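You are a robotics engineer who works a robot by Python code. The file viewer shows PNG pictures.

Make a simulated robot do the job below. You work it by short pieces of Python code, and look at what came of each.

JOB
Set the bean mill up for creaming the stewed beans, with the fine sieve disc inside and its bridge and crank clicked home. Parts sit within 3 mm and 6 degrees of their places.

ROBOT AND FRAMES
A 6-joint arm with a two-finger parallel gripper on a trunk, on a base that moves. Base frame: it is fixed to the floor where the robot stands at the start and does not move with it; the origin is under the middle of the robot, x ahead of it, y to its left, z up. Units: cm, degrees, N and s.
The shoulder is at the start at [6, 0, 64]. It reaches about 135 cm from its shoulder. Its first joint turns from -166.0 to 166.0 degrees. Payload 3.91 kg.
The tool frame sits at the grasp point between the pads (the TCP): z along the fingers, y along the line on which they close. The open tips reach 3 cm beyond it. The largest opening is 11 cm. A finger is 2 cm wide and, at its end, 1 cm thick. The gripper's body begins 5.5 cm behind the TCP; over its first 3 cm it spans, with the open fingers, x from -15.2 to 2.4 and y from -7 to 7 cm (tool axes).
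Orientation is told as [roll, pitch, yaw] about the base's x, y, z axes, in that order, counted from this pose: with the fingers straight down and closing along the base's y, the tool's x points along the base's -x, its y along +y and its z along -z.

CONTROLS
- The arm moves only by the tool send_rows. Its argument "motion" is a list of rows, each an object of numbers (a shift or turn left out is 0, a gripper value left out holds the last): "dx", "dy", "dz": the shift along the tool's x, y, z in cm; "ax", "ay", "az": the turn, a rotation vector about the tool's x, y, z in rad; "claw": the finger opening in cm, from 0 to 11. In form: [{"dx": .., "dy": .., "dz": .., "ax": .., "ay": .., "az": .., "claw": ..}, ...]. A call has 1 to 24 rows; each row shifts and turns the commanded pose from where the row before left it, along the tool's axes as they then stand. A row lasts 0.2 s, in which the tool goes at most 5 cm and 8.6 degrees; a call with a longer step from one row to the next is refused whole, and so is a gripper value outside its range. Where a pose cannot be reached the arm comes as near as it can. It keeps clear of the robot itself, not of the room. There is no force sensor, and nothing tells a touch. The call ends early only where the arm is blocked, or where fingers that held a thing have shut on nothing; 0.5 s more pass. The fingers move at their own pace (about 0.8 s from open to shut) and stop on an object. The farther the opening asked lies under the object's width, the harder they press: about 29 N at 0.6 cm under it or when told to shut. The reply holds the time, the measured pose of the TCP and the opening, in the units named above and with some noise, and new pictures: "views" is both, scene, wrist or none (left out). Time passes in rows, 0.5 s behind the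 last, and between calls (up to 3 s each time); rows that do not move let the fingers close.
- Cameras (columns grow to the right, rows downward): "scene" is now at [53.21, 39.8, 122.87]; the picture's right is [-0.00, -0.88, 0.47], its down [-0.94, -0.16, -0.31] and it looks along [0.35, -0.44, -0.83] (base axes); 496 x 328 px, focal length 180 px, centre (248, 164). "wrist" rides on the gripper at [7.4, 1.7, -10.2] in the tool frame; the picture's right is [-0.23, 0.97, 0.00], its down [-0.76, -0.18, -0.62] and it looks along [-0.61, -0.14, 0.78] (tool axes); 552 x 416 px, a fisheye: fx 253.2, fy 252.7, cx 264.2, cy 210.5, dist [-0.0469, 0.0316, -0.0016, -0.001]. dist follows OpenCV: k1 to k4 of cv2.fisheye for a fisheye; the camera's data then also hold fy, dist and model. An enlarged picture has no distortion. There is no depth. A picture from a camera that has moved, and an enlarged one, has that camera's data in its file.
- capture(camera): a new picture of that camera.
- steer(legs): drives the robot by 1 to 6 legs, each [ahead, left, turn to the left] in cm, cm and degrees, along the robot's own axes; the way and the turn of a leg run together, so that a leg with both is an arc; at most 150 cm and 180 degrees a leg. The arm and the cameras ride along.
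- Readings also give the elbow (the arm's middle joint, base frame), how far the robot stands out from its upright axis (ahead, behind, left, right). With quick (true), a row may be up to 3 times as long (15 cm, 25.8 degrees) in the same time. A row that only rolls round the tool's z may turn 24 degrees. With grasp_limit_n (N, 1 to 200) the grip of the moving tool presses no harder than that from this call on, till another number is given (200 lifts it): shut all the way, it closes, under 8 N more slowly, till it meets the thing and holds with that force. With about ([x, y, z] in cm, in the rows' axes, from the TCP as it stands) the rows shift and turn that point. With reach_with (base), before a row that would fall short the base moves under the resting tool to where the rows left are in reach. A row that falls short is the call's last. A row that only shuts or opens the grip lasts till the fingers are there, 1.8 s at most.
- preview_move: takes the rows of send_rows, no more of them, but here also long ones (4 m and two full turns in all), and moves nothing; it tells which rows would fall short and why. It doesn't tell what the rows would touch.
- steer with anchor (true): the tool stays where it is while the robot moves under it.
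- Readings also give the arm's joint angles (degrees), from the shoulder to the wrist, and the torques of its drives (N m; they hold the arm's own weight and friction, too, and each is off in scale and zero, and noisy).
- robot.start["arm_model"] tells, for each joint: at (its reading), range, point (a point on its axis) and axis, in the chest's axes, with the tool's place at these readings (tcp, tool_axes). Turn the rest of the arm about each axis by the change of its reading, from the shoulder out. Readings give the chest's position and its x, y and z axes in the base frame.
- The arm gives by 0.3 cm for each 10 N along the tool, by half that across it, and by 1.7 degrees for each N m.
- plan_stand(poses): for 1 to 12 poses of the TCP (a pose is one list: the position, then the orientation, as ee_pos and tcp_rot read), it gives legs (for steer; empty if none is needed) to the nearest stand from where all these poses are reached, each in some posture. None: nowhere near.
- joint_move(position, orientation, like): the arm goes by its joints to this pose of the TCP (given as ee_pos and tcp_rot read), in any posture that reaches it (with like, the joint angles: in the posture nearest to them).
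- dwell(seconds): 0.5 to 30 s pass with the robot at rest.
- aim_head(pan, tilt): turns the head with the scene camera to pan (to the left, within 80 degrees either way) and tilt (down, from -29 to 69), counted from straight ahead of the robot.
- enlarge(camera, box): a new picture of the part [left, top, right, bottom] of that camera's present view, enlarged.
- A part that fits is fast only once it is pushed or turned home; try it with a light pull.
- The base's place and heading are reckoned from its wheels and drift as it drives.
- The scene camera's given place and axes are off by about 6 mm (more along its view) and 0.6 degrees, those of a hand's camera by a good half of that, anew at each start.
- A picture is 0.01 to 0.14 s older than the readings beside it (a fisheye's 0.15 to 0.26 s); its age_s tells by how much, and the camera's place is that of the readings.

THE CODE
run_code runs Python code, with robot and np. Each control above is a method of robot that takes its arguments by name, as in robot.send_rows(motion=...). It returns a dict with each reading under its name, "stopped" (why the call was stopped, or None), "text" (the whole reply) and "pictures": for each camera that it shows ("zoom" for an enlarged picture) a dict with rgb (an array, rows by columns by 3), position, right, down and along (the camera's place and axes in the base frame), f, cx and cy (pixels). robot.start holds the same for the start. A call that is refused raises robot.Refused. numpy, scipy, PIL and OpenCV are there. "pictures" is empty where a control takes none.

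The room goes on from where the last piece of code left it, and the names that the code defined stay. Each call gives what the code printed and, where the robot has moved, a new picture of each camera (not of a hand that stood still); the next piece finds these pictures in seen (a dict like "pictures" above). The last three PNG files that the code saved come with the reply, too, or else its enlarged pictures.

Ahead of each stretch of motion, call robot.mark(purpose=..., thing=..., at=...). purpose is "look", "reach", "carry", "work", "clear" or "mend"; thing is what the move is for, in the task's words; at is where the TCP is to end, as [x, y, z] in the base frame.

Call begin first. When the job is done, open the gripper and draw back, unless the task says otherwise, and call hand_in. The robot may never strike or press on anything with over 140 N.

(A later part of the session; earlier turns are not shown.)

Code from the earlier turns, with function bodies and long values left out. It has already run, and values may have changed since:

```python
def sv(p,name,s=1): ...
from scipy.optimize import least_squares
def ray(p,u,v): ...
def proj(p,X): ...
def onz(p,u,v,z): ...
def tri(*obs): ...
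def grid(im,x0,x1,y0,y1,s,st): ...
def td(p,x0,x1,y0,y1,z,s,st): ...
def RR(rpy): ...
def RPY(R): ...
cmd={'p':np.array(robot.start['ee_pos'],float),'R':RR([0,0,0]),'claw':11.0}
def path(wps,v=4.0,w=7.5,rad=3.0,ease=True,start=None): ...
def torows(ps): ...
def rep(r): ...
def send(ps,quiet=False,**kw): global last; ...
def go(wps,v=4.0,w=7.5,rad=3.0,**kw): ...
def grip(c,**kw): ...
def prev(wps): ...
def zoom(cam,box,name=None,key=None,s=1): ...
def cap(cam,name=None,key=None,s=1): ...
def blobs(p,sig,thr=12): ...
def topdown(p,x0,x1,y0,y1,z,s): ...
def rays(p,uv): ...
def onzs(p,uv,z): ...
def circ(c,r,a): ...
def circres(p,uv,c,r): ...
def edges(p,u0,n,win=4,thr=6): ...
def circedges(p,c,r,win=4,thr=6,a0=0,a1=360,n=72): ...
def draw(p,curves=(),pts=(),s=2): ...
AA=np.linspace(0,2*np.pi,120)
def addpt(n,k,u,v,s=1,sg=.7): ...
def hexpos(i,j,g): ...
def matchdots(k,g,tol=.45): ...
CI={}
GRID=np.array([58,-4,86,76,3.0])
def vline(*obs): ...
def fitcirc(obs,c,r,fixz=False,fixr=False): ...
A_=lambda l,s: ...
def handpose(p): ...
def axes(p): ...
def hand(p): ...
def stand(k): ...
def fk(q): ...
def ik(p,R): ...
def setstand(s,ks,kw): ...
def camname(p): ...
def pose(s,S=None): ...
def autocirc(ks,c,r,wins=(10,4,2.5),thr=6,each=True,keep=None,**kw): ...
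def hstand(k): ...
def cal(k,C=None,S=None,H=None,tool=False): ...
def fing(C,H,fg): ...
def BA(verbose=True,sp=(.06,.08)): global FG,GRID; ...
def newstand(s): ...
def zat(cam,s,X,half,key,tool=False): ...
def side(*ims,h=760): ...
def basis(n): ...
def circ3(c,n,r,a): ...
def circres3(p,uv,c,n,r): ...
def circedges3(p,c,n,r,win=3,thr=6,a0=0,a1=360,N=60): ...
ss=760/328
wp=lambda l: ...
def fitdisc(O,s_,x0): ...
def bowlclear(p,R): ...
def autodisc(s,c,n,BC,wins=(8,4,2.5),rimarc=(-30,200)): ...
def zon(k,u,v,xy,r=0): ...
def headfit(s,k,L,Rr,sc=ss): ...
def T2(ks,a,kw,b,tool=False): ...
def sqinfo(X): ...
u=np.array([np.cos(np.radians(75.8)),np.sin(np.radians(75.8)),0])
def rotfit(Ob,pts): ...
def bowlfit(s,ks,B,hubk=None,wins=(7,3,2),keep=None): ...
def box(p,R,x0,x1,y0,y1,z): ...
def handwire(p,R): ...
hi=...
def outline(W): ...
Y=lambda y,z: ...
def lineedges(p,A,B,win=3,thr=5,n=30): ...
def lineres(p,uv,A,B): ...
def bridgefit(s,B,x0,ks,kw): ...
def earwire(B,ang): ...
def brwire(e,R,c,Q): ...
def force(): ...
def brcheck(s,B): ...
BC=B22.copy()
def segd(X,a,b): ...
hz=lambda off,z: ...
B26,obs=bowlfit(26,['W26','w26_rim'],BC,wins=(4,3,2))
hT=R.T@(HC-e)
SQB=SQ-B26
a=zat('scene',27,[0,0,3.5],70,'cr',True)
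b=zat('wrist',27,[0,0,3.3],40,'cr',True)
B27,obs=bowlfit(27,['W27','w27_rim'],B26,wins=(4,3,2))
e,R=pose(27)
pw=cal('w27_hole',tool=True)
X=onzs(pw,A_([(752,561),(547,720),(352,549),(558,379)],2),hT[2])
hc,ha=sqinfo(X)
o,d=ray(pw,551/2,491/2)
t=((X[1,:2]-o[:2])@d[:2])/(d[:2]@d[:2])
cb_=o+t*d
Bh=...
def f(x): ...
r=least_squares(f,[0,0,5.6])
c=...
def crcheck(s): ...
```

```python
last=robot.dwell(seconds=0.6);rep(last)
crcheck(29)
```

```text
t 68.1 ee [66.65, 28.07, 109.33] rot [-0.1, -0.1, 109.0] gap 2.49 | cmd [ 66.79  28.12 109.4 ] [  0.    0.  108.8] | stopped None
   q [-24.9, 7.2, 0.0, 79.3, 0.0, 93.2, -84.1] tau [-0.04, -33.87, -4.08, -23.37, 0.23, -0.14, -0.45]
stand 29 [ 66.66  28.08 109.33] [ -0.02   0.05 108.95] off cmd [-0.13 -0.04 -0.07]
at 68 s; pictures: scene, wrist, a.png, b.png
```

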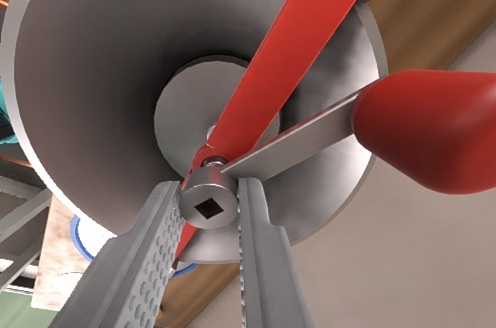

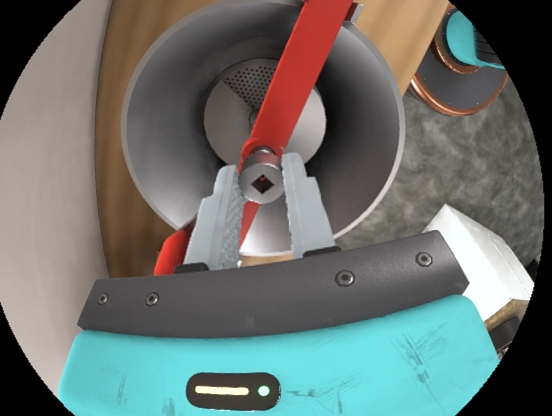

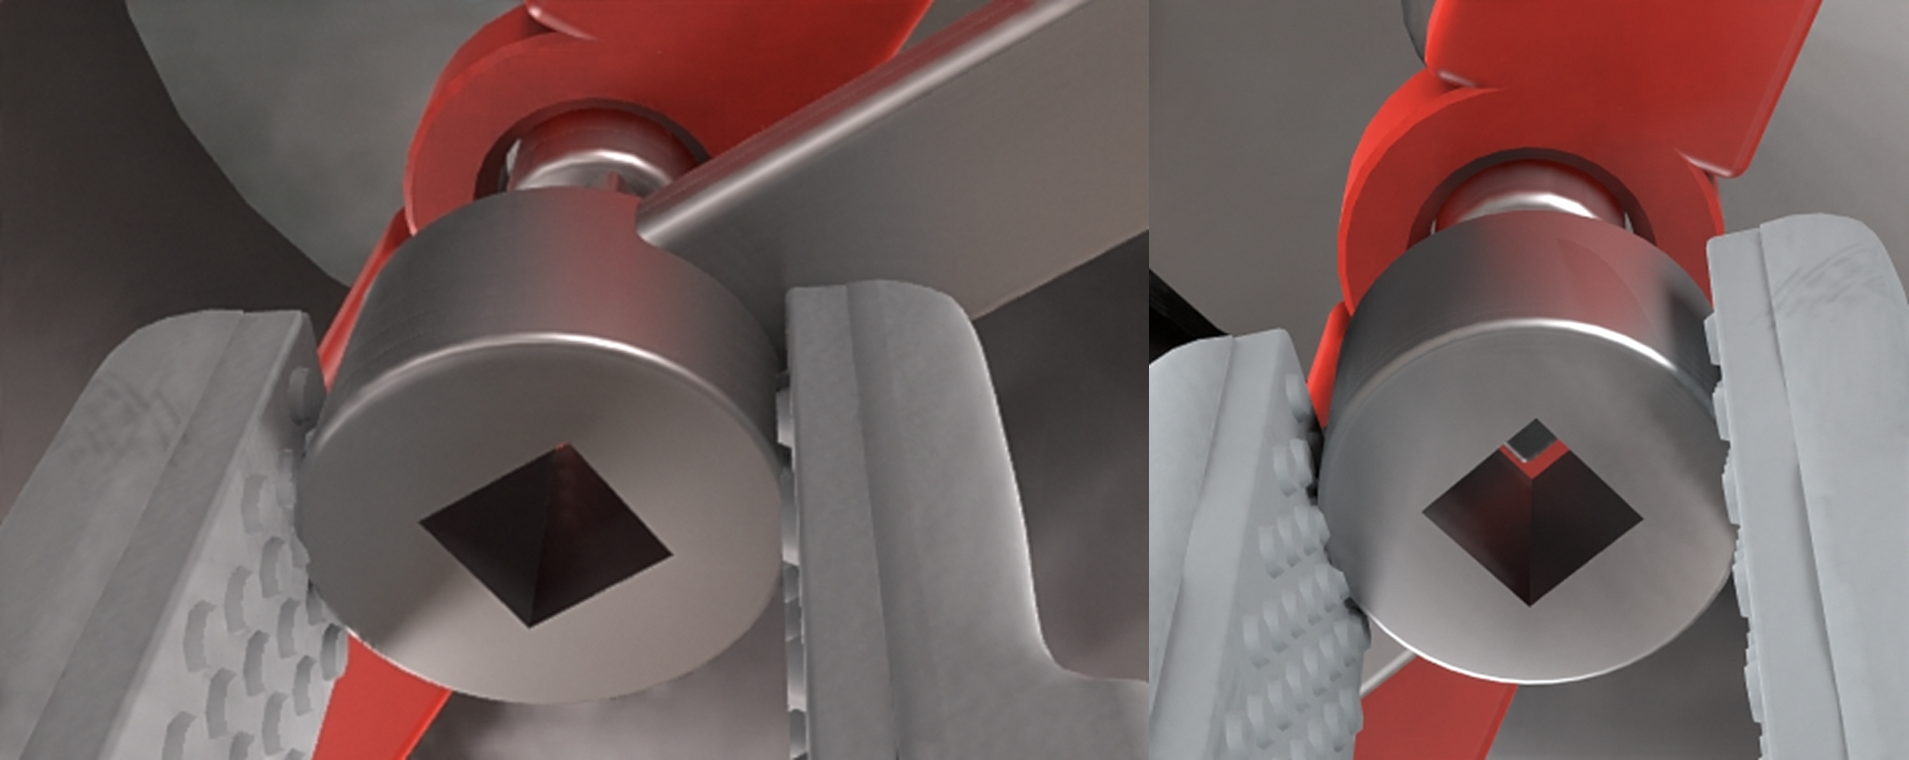

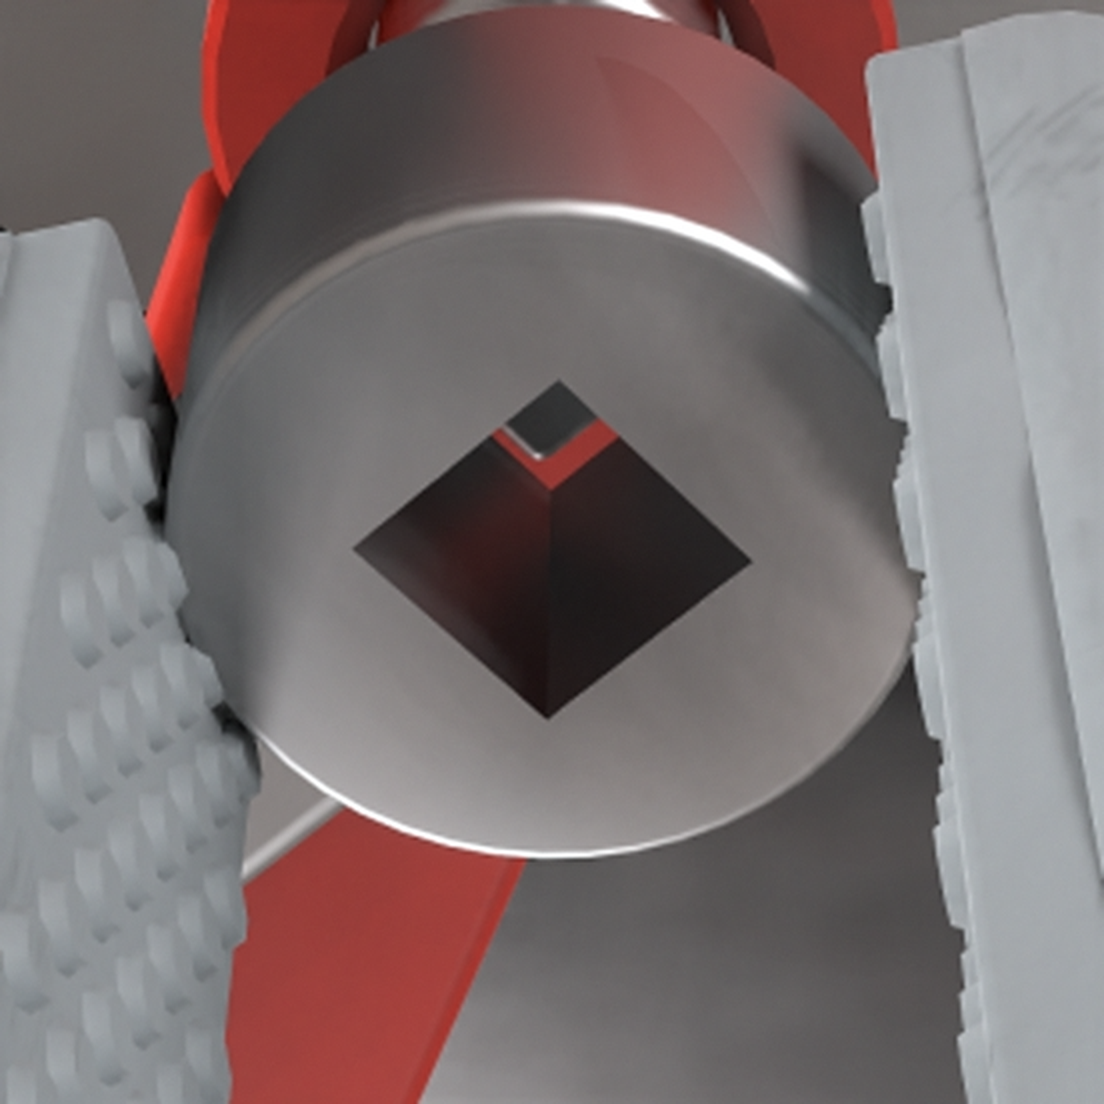

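```python
robot.mark(purpose='work',thing='crank',at=[66.8,28.15,107.6])
p0=cmd['p'].copy();Rk=RR([0,0,108.8])
send([(p0+[.03,.035,-dz],Rk,cmd['claw']) for dz in(.1,.3,.5,.65,.65)])
crcheck(30)
```

```text
t 69.5 ee [66.77, 28.12, 108.72] rot [-0.1, -0.1, 109.0] gap 2.49 | cmd [ 66.82  28.16 108.75] [  0.    0.  108.8] | stopped None
   q [-24.9, 7.2, 0.0, 80.0, -0.1, 92.6, -84.0] tau [-0.09, -34.14, -3.19, -22.78, 0.39, -0.08, -0.42]
stand 30 [ 66.69  28.14 108.69] [  0.01   0.02 108.97] off cmd [-0.13 -0.01 -0.06]
at 70 s; pictures: scene, wrist, a.png, b.png
```

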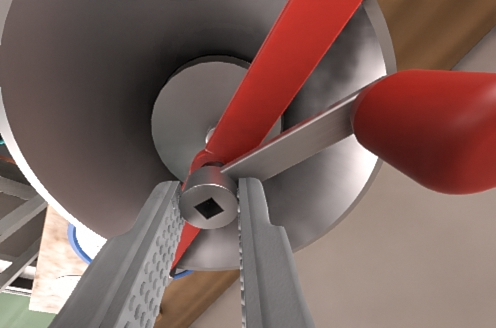

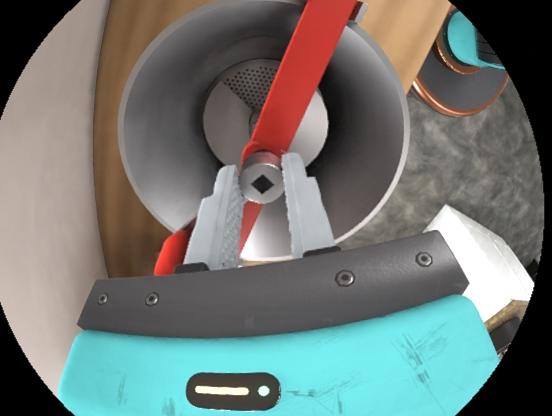

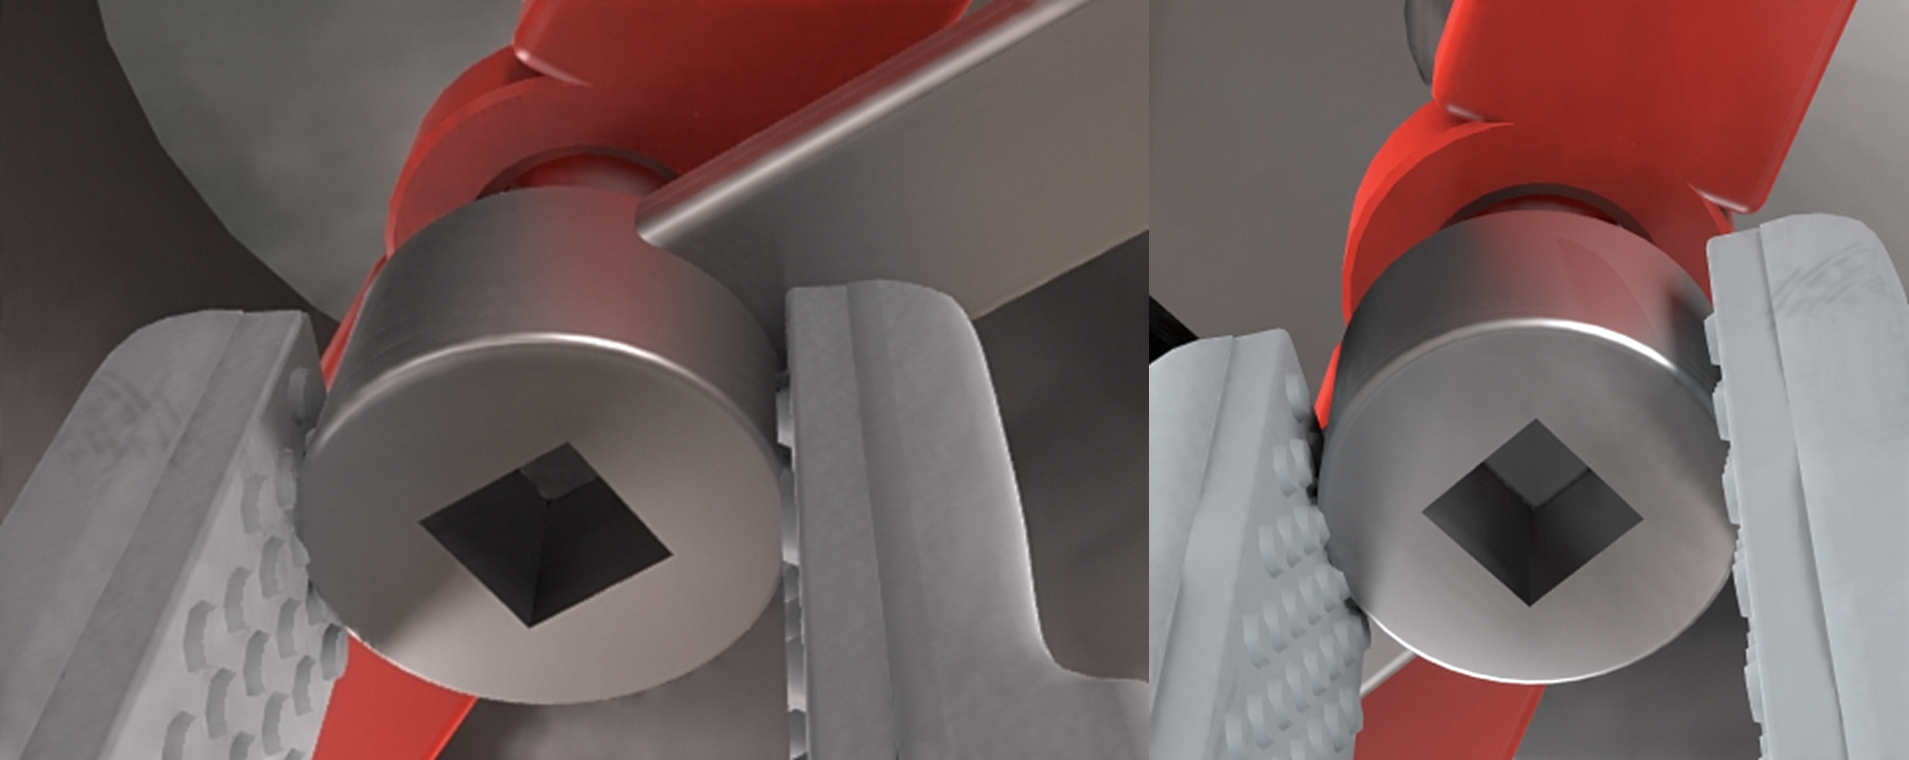

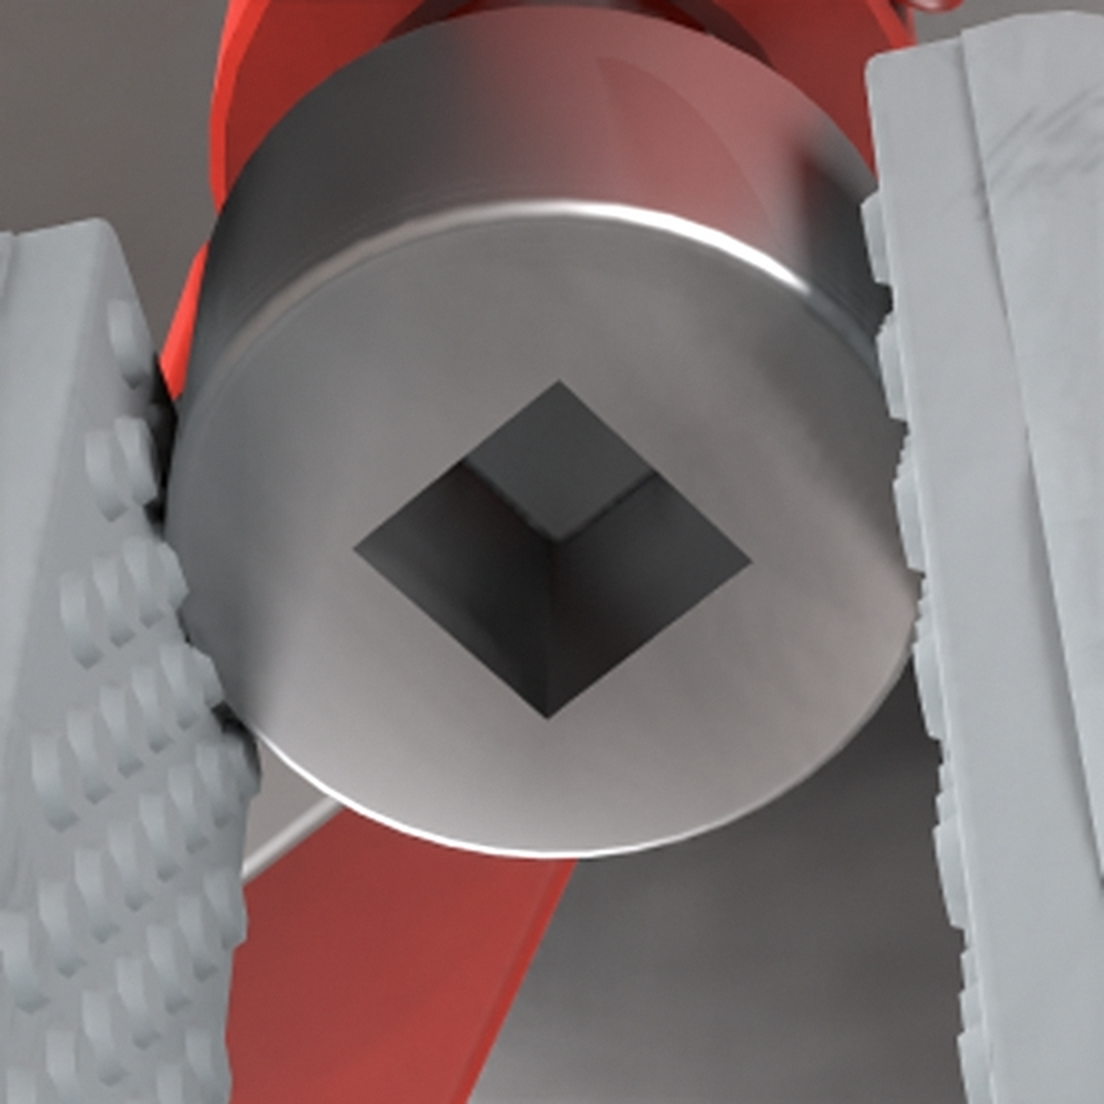

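```python
robot.mark(purpose='work',thing='crank',at=[66.8,28.16,106.9])
send([(np.array([66.8,28.16,z]),Rk,cmd['claw']) for z in(108.4,107.95,107.5,107.15,106.9,106.9)])
crcheck(31)
zoom('wrist',[100,0,430,250],None,'w31_rim')
B31,obs=bowlfit(31,['W31','w31_rim'],B27,wins=(4,3,2))
e,R=pose(31);print('hub top over rim',(e+R@hT-B31)-[0,0,7.98])
```

```text
t 70.8 ee [66.72, 28.12, 107.93] rot [-0.7, -0.2, 109.1] gap 2.49 | cmd [ 66.8   28.16 106.9 ] [  0.    0.  108.8] | stopped None
   q [-24.8, 7.0, 0.0, 81.2, 0.1, 91.0, -84.1] tau [0.31, -17.59, -2.85, -8.72, 0.2, 0.6, -0.44]
stand 31 [ 66.66  28.1  107.91] [ -0.59  -0.15 109.01] off cmd [-0.14 -0.06  1.01]
bowl [66.7  28.28 95.16] 0.19904887414858946 {'W31': 83, 'w31_rim': 91}
hub top over rim [-0.06 -0.08  2.75]
at 71 s; pictures: scene, wrist, a.png, b.png
```

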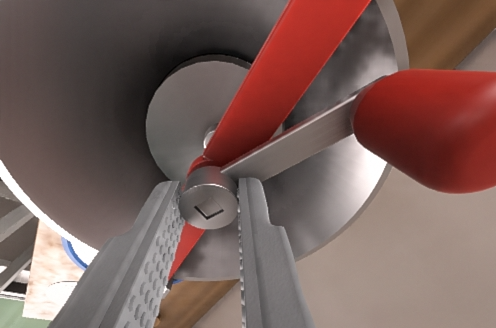

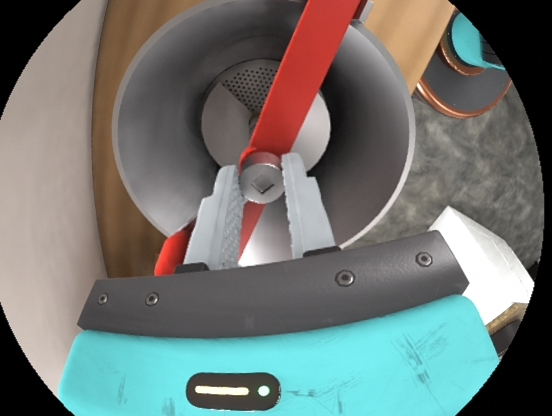

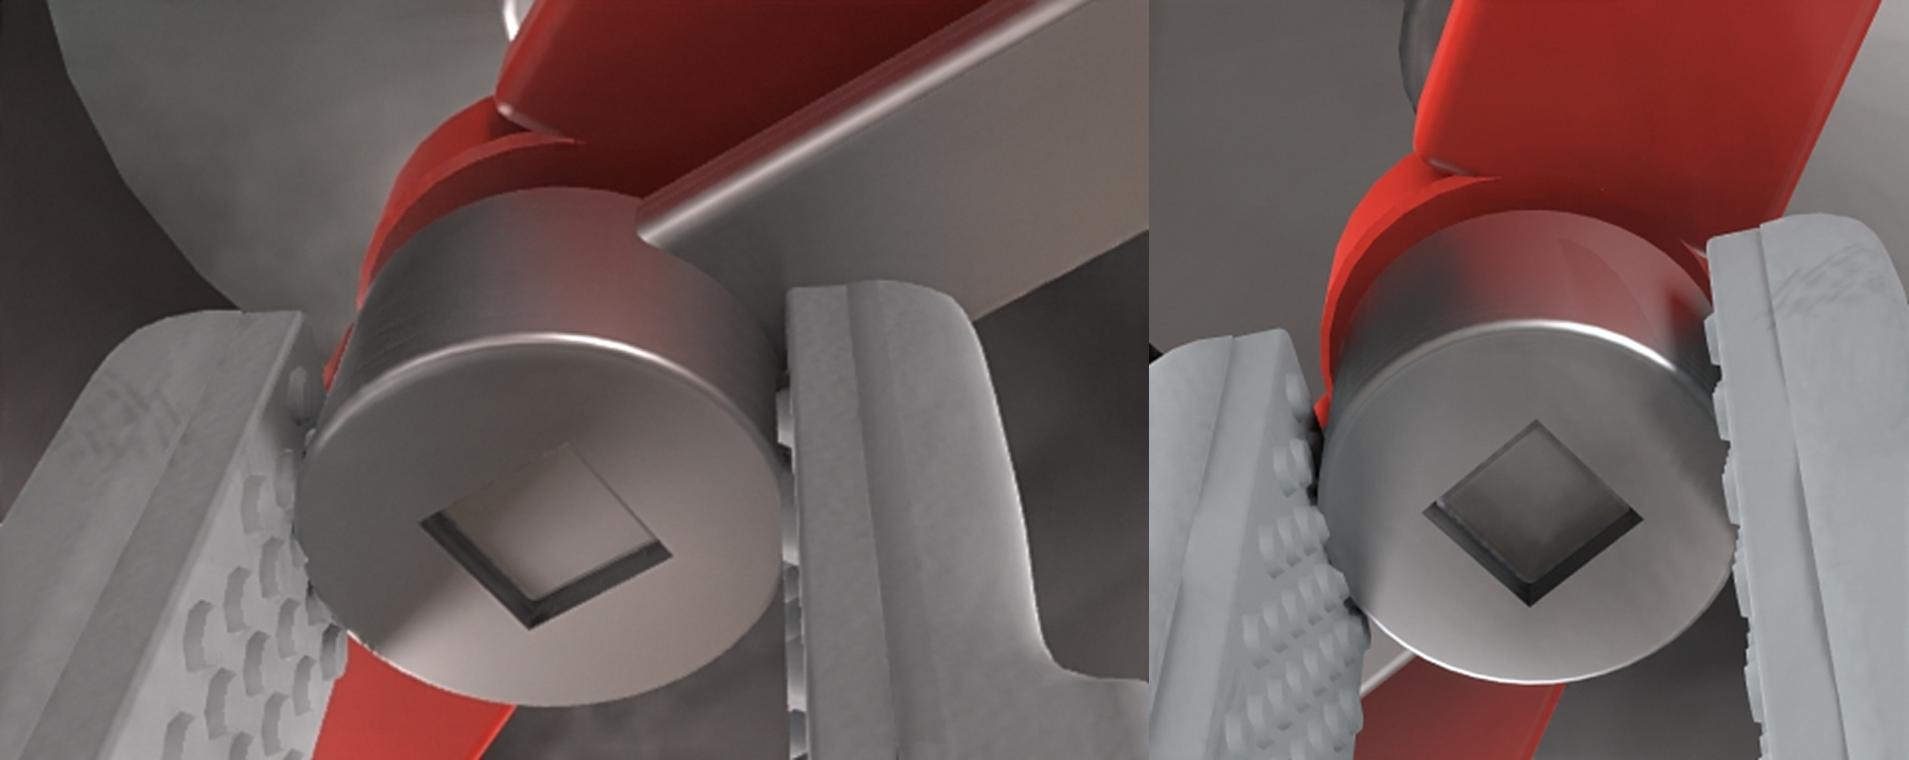

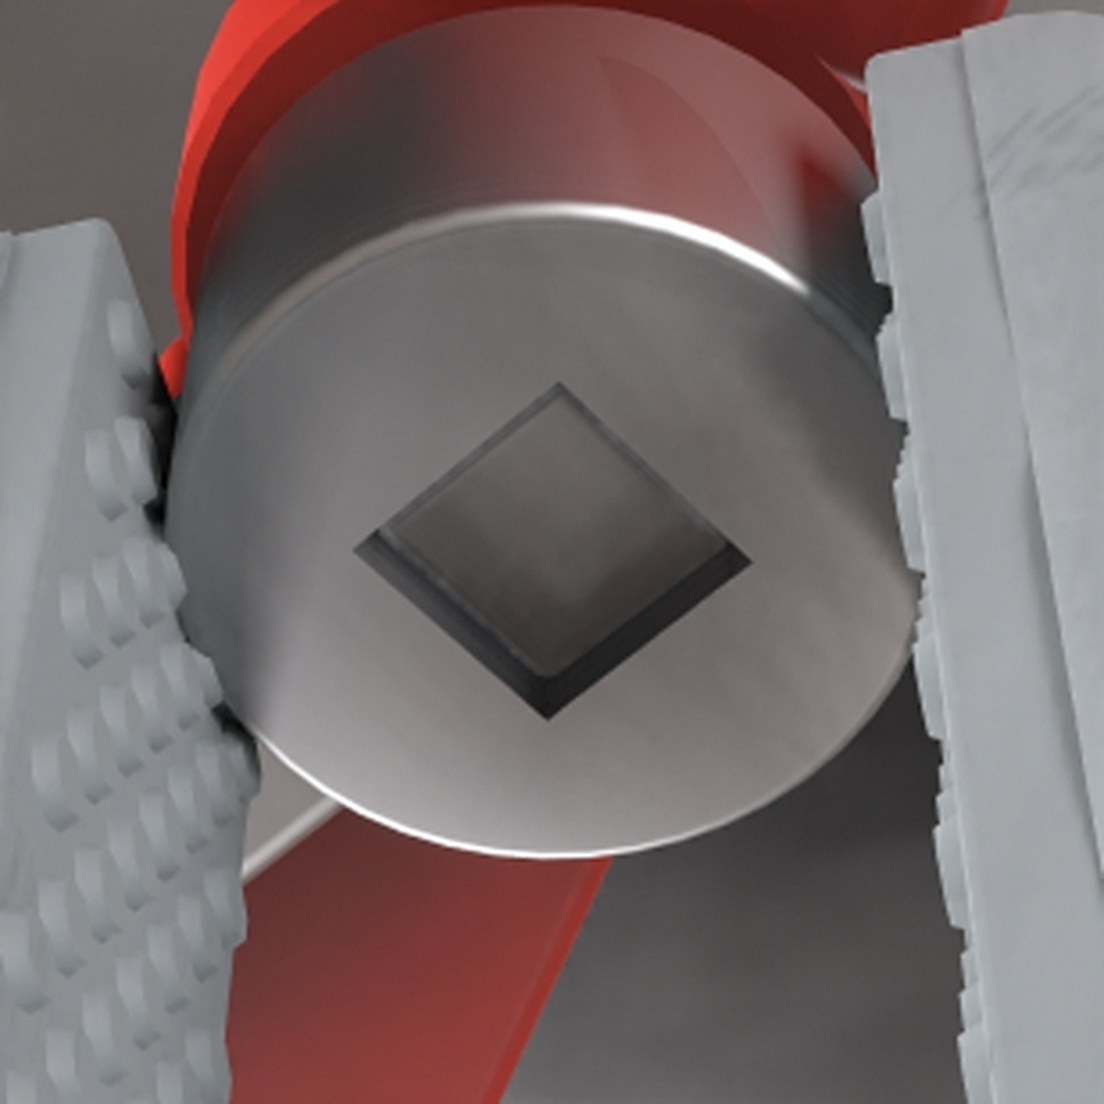

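```python
robot.mark(purpose='work',thing='crank',at=[66.8,28.16,108.35])
send([(np.array([66.8,28.16,z]),Rk,cmd['claw']) for z in(107.4,107.9,108.2,108.35,108.35,108.35)])
crcheck(32)
zoom('wrist',[100,0,430,250],None,'w32_rim')
B32,obs=bowlfit(32,['W32','w32_rim'],B27,wins=(4,3,2))
e,R=pose(32);print('hub top over rim',(e+R@hT-B32)-[0,0,7.98])
```

```text
t 72.1 ee [66.68, 28.05, 108.14] rot [-0.2, -0.2, 109.0] gap 2.48 | cmd [ 66.8   28.16 108.35] [  0.    0.  108.8] | stopped None
   q [-24.8, 7.0, 0.0, 80.7, 0.0, 91.9, -84.2] tau [1.21, -35.74, -3.59, -24.41, 0.13, 0.36, -0.48]
stand 32 [ 66.72  28.03 108.12] [ -0.09  -0.06 108.99] off cmd [-0.08 -0.13 -0.23]
bowl [66.69 28.22 95.12] 0.18289667053942174 {'W32': 87, 'w32_rim': 97}
hub top over rim [-0.   -0.1   3.01]
at 72 s; pictures: scene, wrist, a.png, b.png
```

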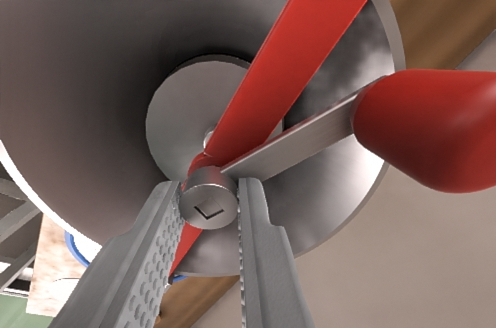

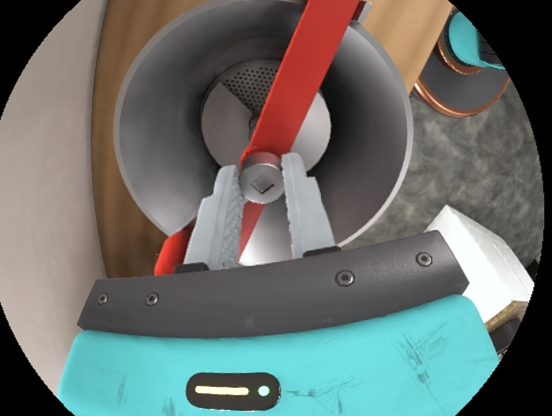

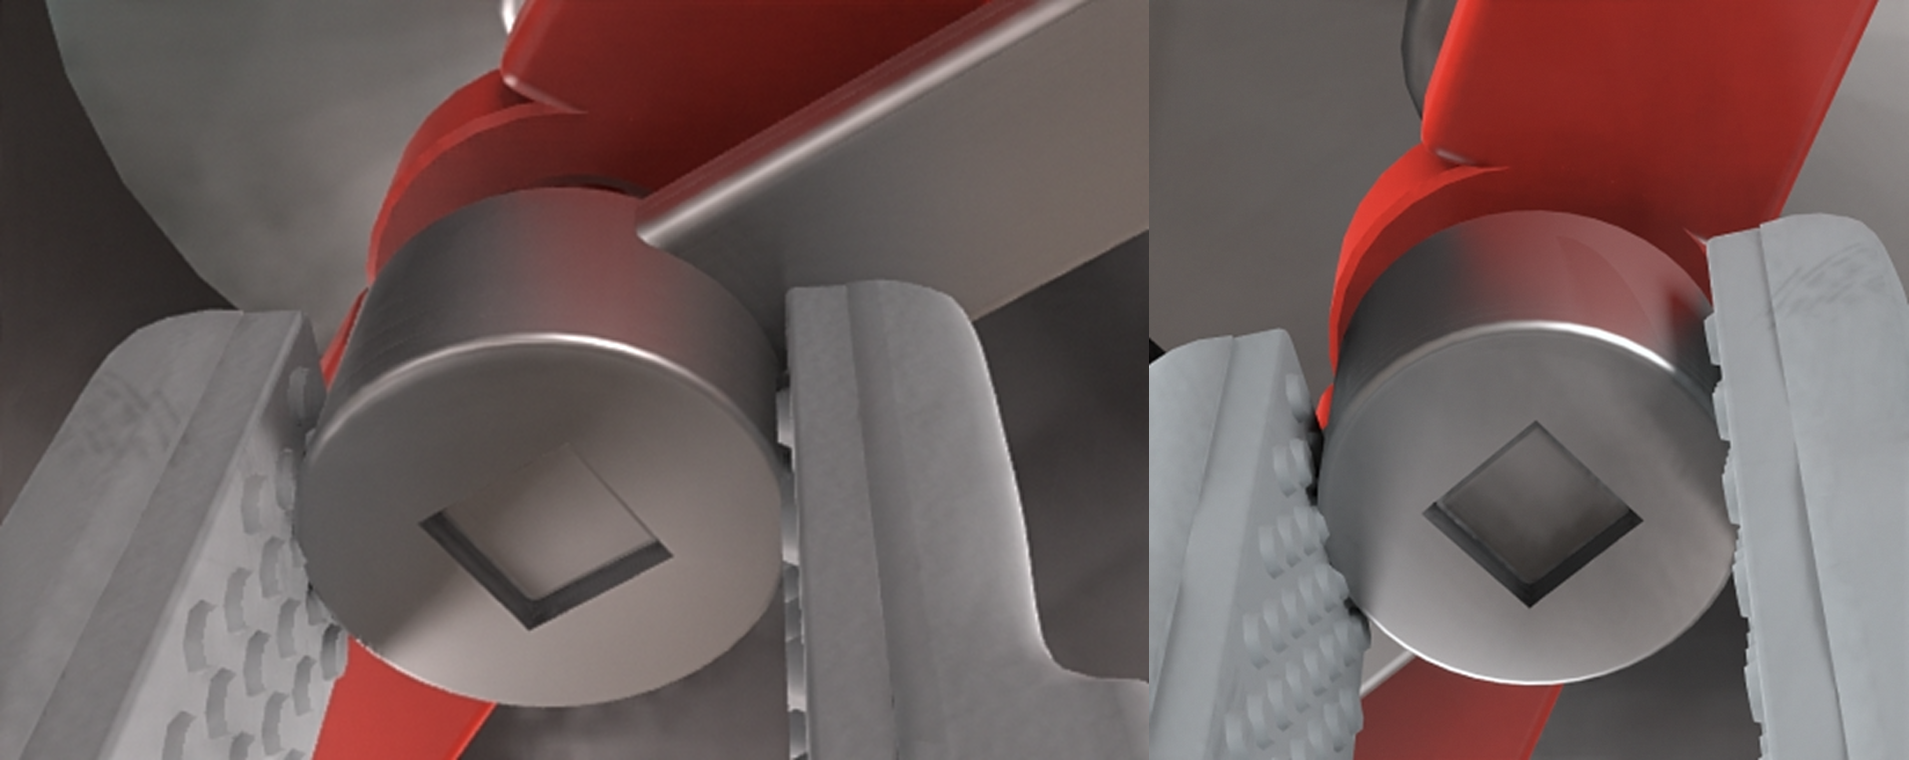

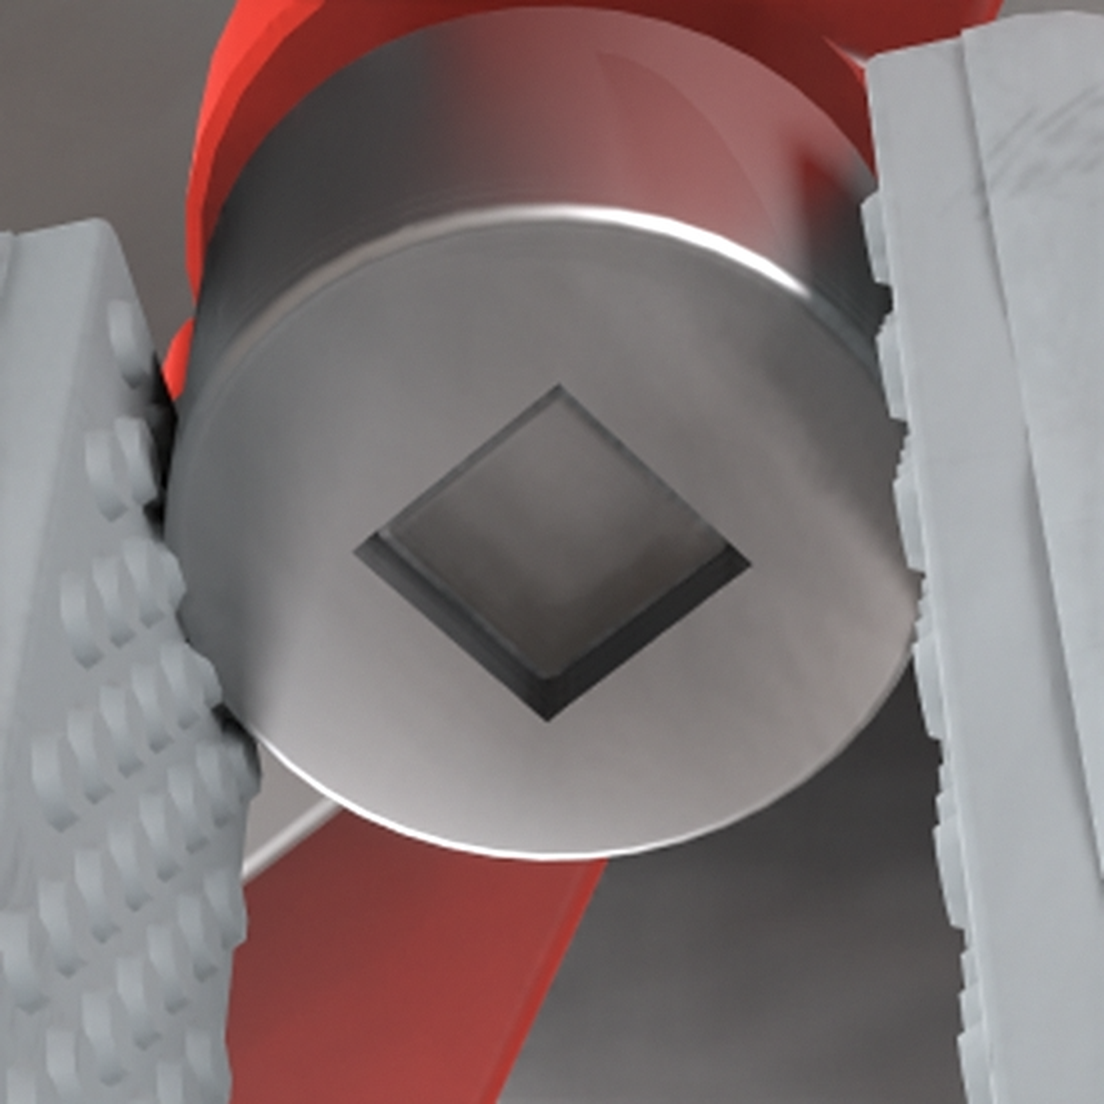

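```python
robot.mark(purpose='work',thing='crank',at=[66.8,28.18,106.75])
send([(np.array([66.8,28.18,z]),Rk,cmd['claw']) for z in(107.9,107.3,106.75,106.75)])
crcheck(33)
zoom('wrist',[100,0,430,250],None,'w33_rim')
B33,obs=bowlfit(33,['W33','w33_rim'],B27,wins=(4,3,2))
e,R=pose(33);print('hub top over rim',(e+R@hT-B33)-[0,0,7.98])
```

```text
t 73.1 ee [66.64, 28.01, 107.94] rot [-0.5, 0.0, 108.9] gap 2.48 | cmd [ 66.8   28.18 106.75] [  0.    0.  108.8] | stopped None
   q [-24.8, 7.1, 0.0, 81.2, 0.1, 91.2, -84.2] tau [2.2, -15.02, -3.02, -8.75, -0.14, -0.15, -0.45]
stand 33 [ 66.68  28.01 107.81] [ -0.43  -0.09 108.98] off cmd [-0.12 -0.17  1.06]
bowl [66.69 28.22 95.07] 0.16966434376061235 {'W33': 83, 'w33_rim': 92}
hub top over rim [-0.03 -0.11  2.74]
at 73 s; pictures: scene, wrist, a.png, b.png
```

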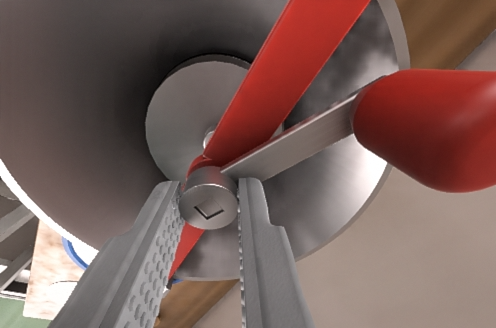

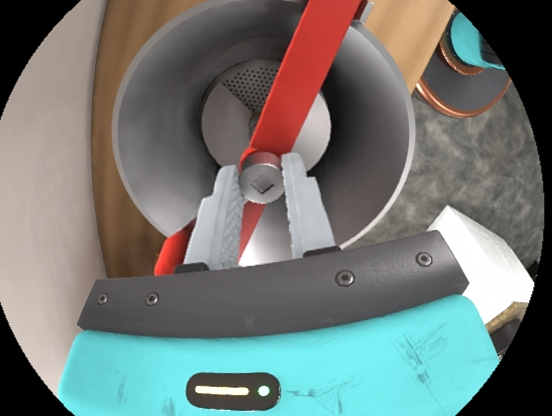

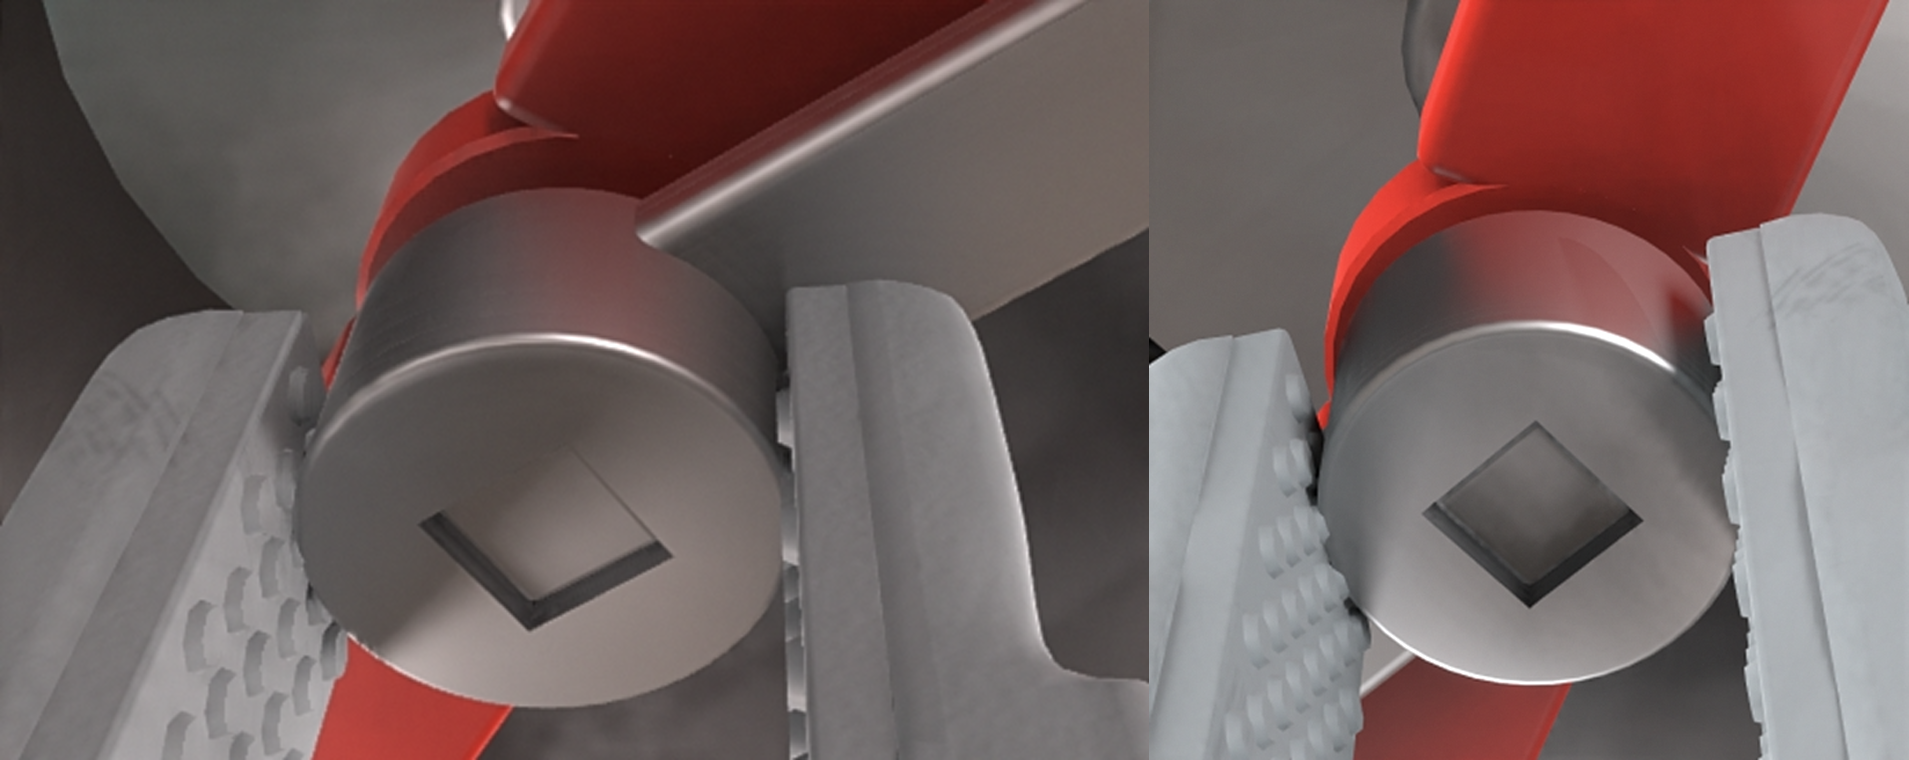

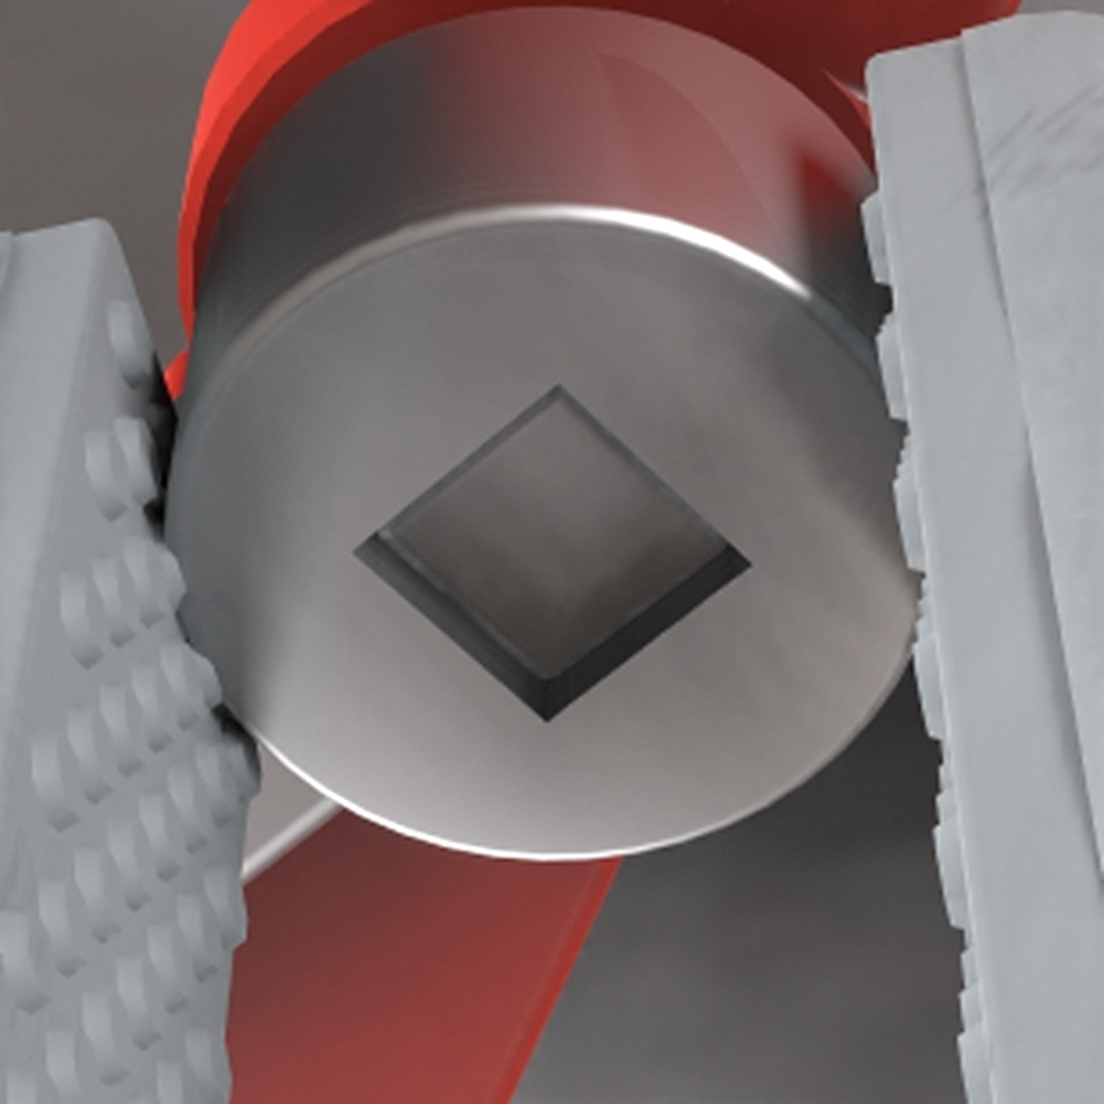

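```python
robot.mark(purpose='clear',thing='crank',at=[60,25.5,124])
pn=np.array([66.78,28.15,107.9])
ps=[(pn,Rk,cmd['claw']),(pn,Rk,4.6)]
ps+=path([([66.78,28.15,114],[0,0,108.8],4.8),([60,25.5,124],[0,0,108.8],9)],v=3.5,rad=2.5,start={'p':pn,'R':Rk,'claw':4.6})
send(ps)
newstand(34)
a=zat('scene',34,BC+[0,0,8],125,'fin');b=zat('wrist',34,BC+[0,0,8],105,'fin')
sv(side(a['rgb'],b['rgb']),'a.png')
B34,obs=bowlfit(34,['W34','w34_fin'],B33,wins=(5,3,2))
a=zat('scene',34,BC+[0,0,8.3]+11.2*u,41.5,'earL');b=zat('wrist',34,BC+[0,0,8.3]-11.2*u,28,'earR')
sv(side(a['rgb'],b['rgb']),'b.png')
cur=[circ(CI['coarse']['c'],6.05,AA),circ(np.r_[GRID[:2],86.6],13.4,AA),circ(hi[:3],hi[3],AA),circ([59.85,-34.68,87.2],5.1,AA)]
sv(side(draw(cal('S34'),cur[:2]+cur[3:]),draw(cal('W34'),cur),h=700),'c.png')
```

```text
t 75.8 ee [59.89, 25.23, 123.99] rot [0.1, -0.1, 108.7] gap 8.93 | cmd [ 60.   25.5 124. ] [  0.    0.  108.8] | stopped None
   q [-25.1, 4.1, 0.0, 67.2, 0.1, 108.6, -83.4] tau [-0.28, -28.99, -2.98, -21.14, 0.38, 0.07, -0.39]
stand 34 [ 59.96  25.25 123.9 ] [  0.13  -0.03 108.6 ] off cmd [-0.04 -0.25 -0.1 ]
bowl [66.68 28.15 95.16] 0.12961137578104553 {'W34': 110, 'w34_fin': 107}
at 76 s; pictures: scene, wrist, a.png, b.png, c.png
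```

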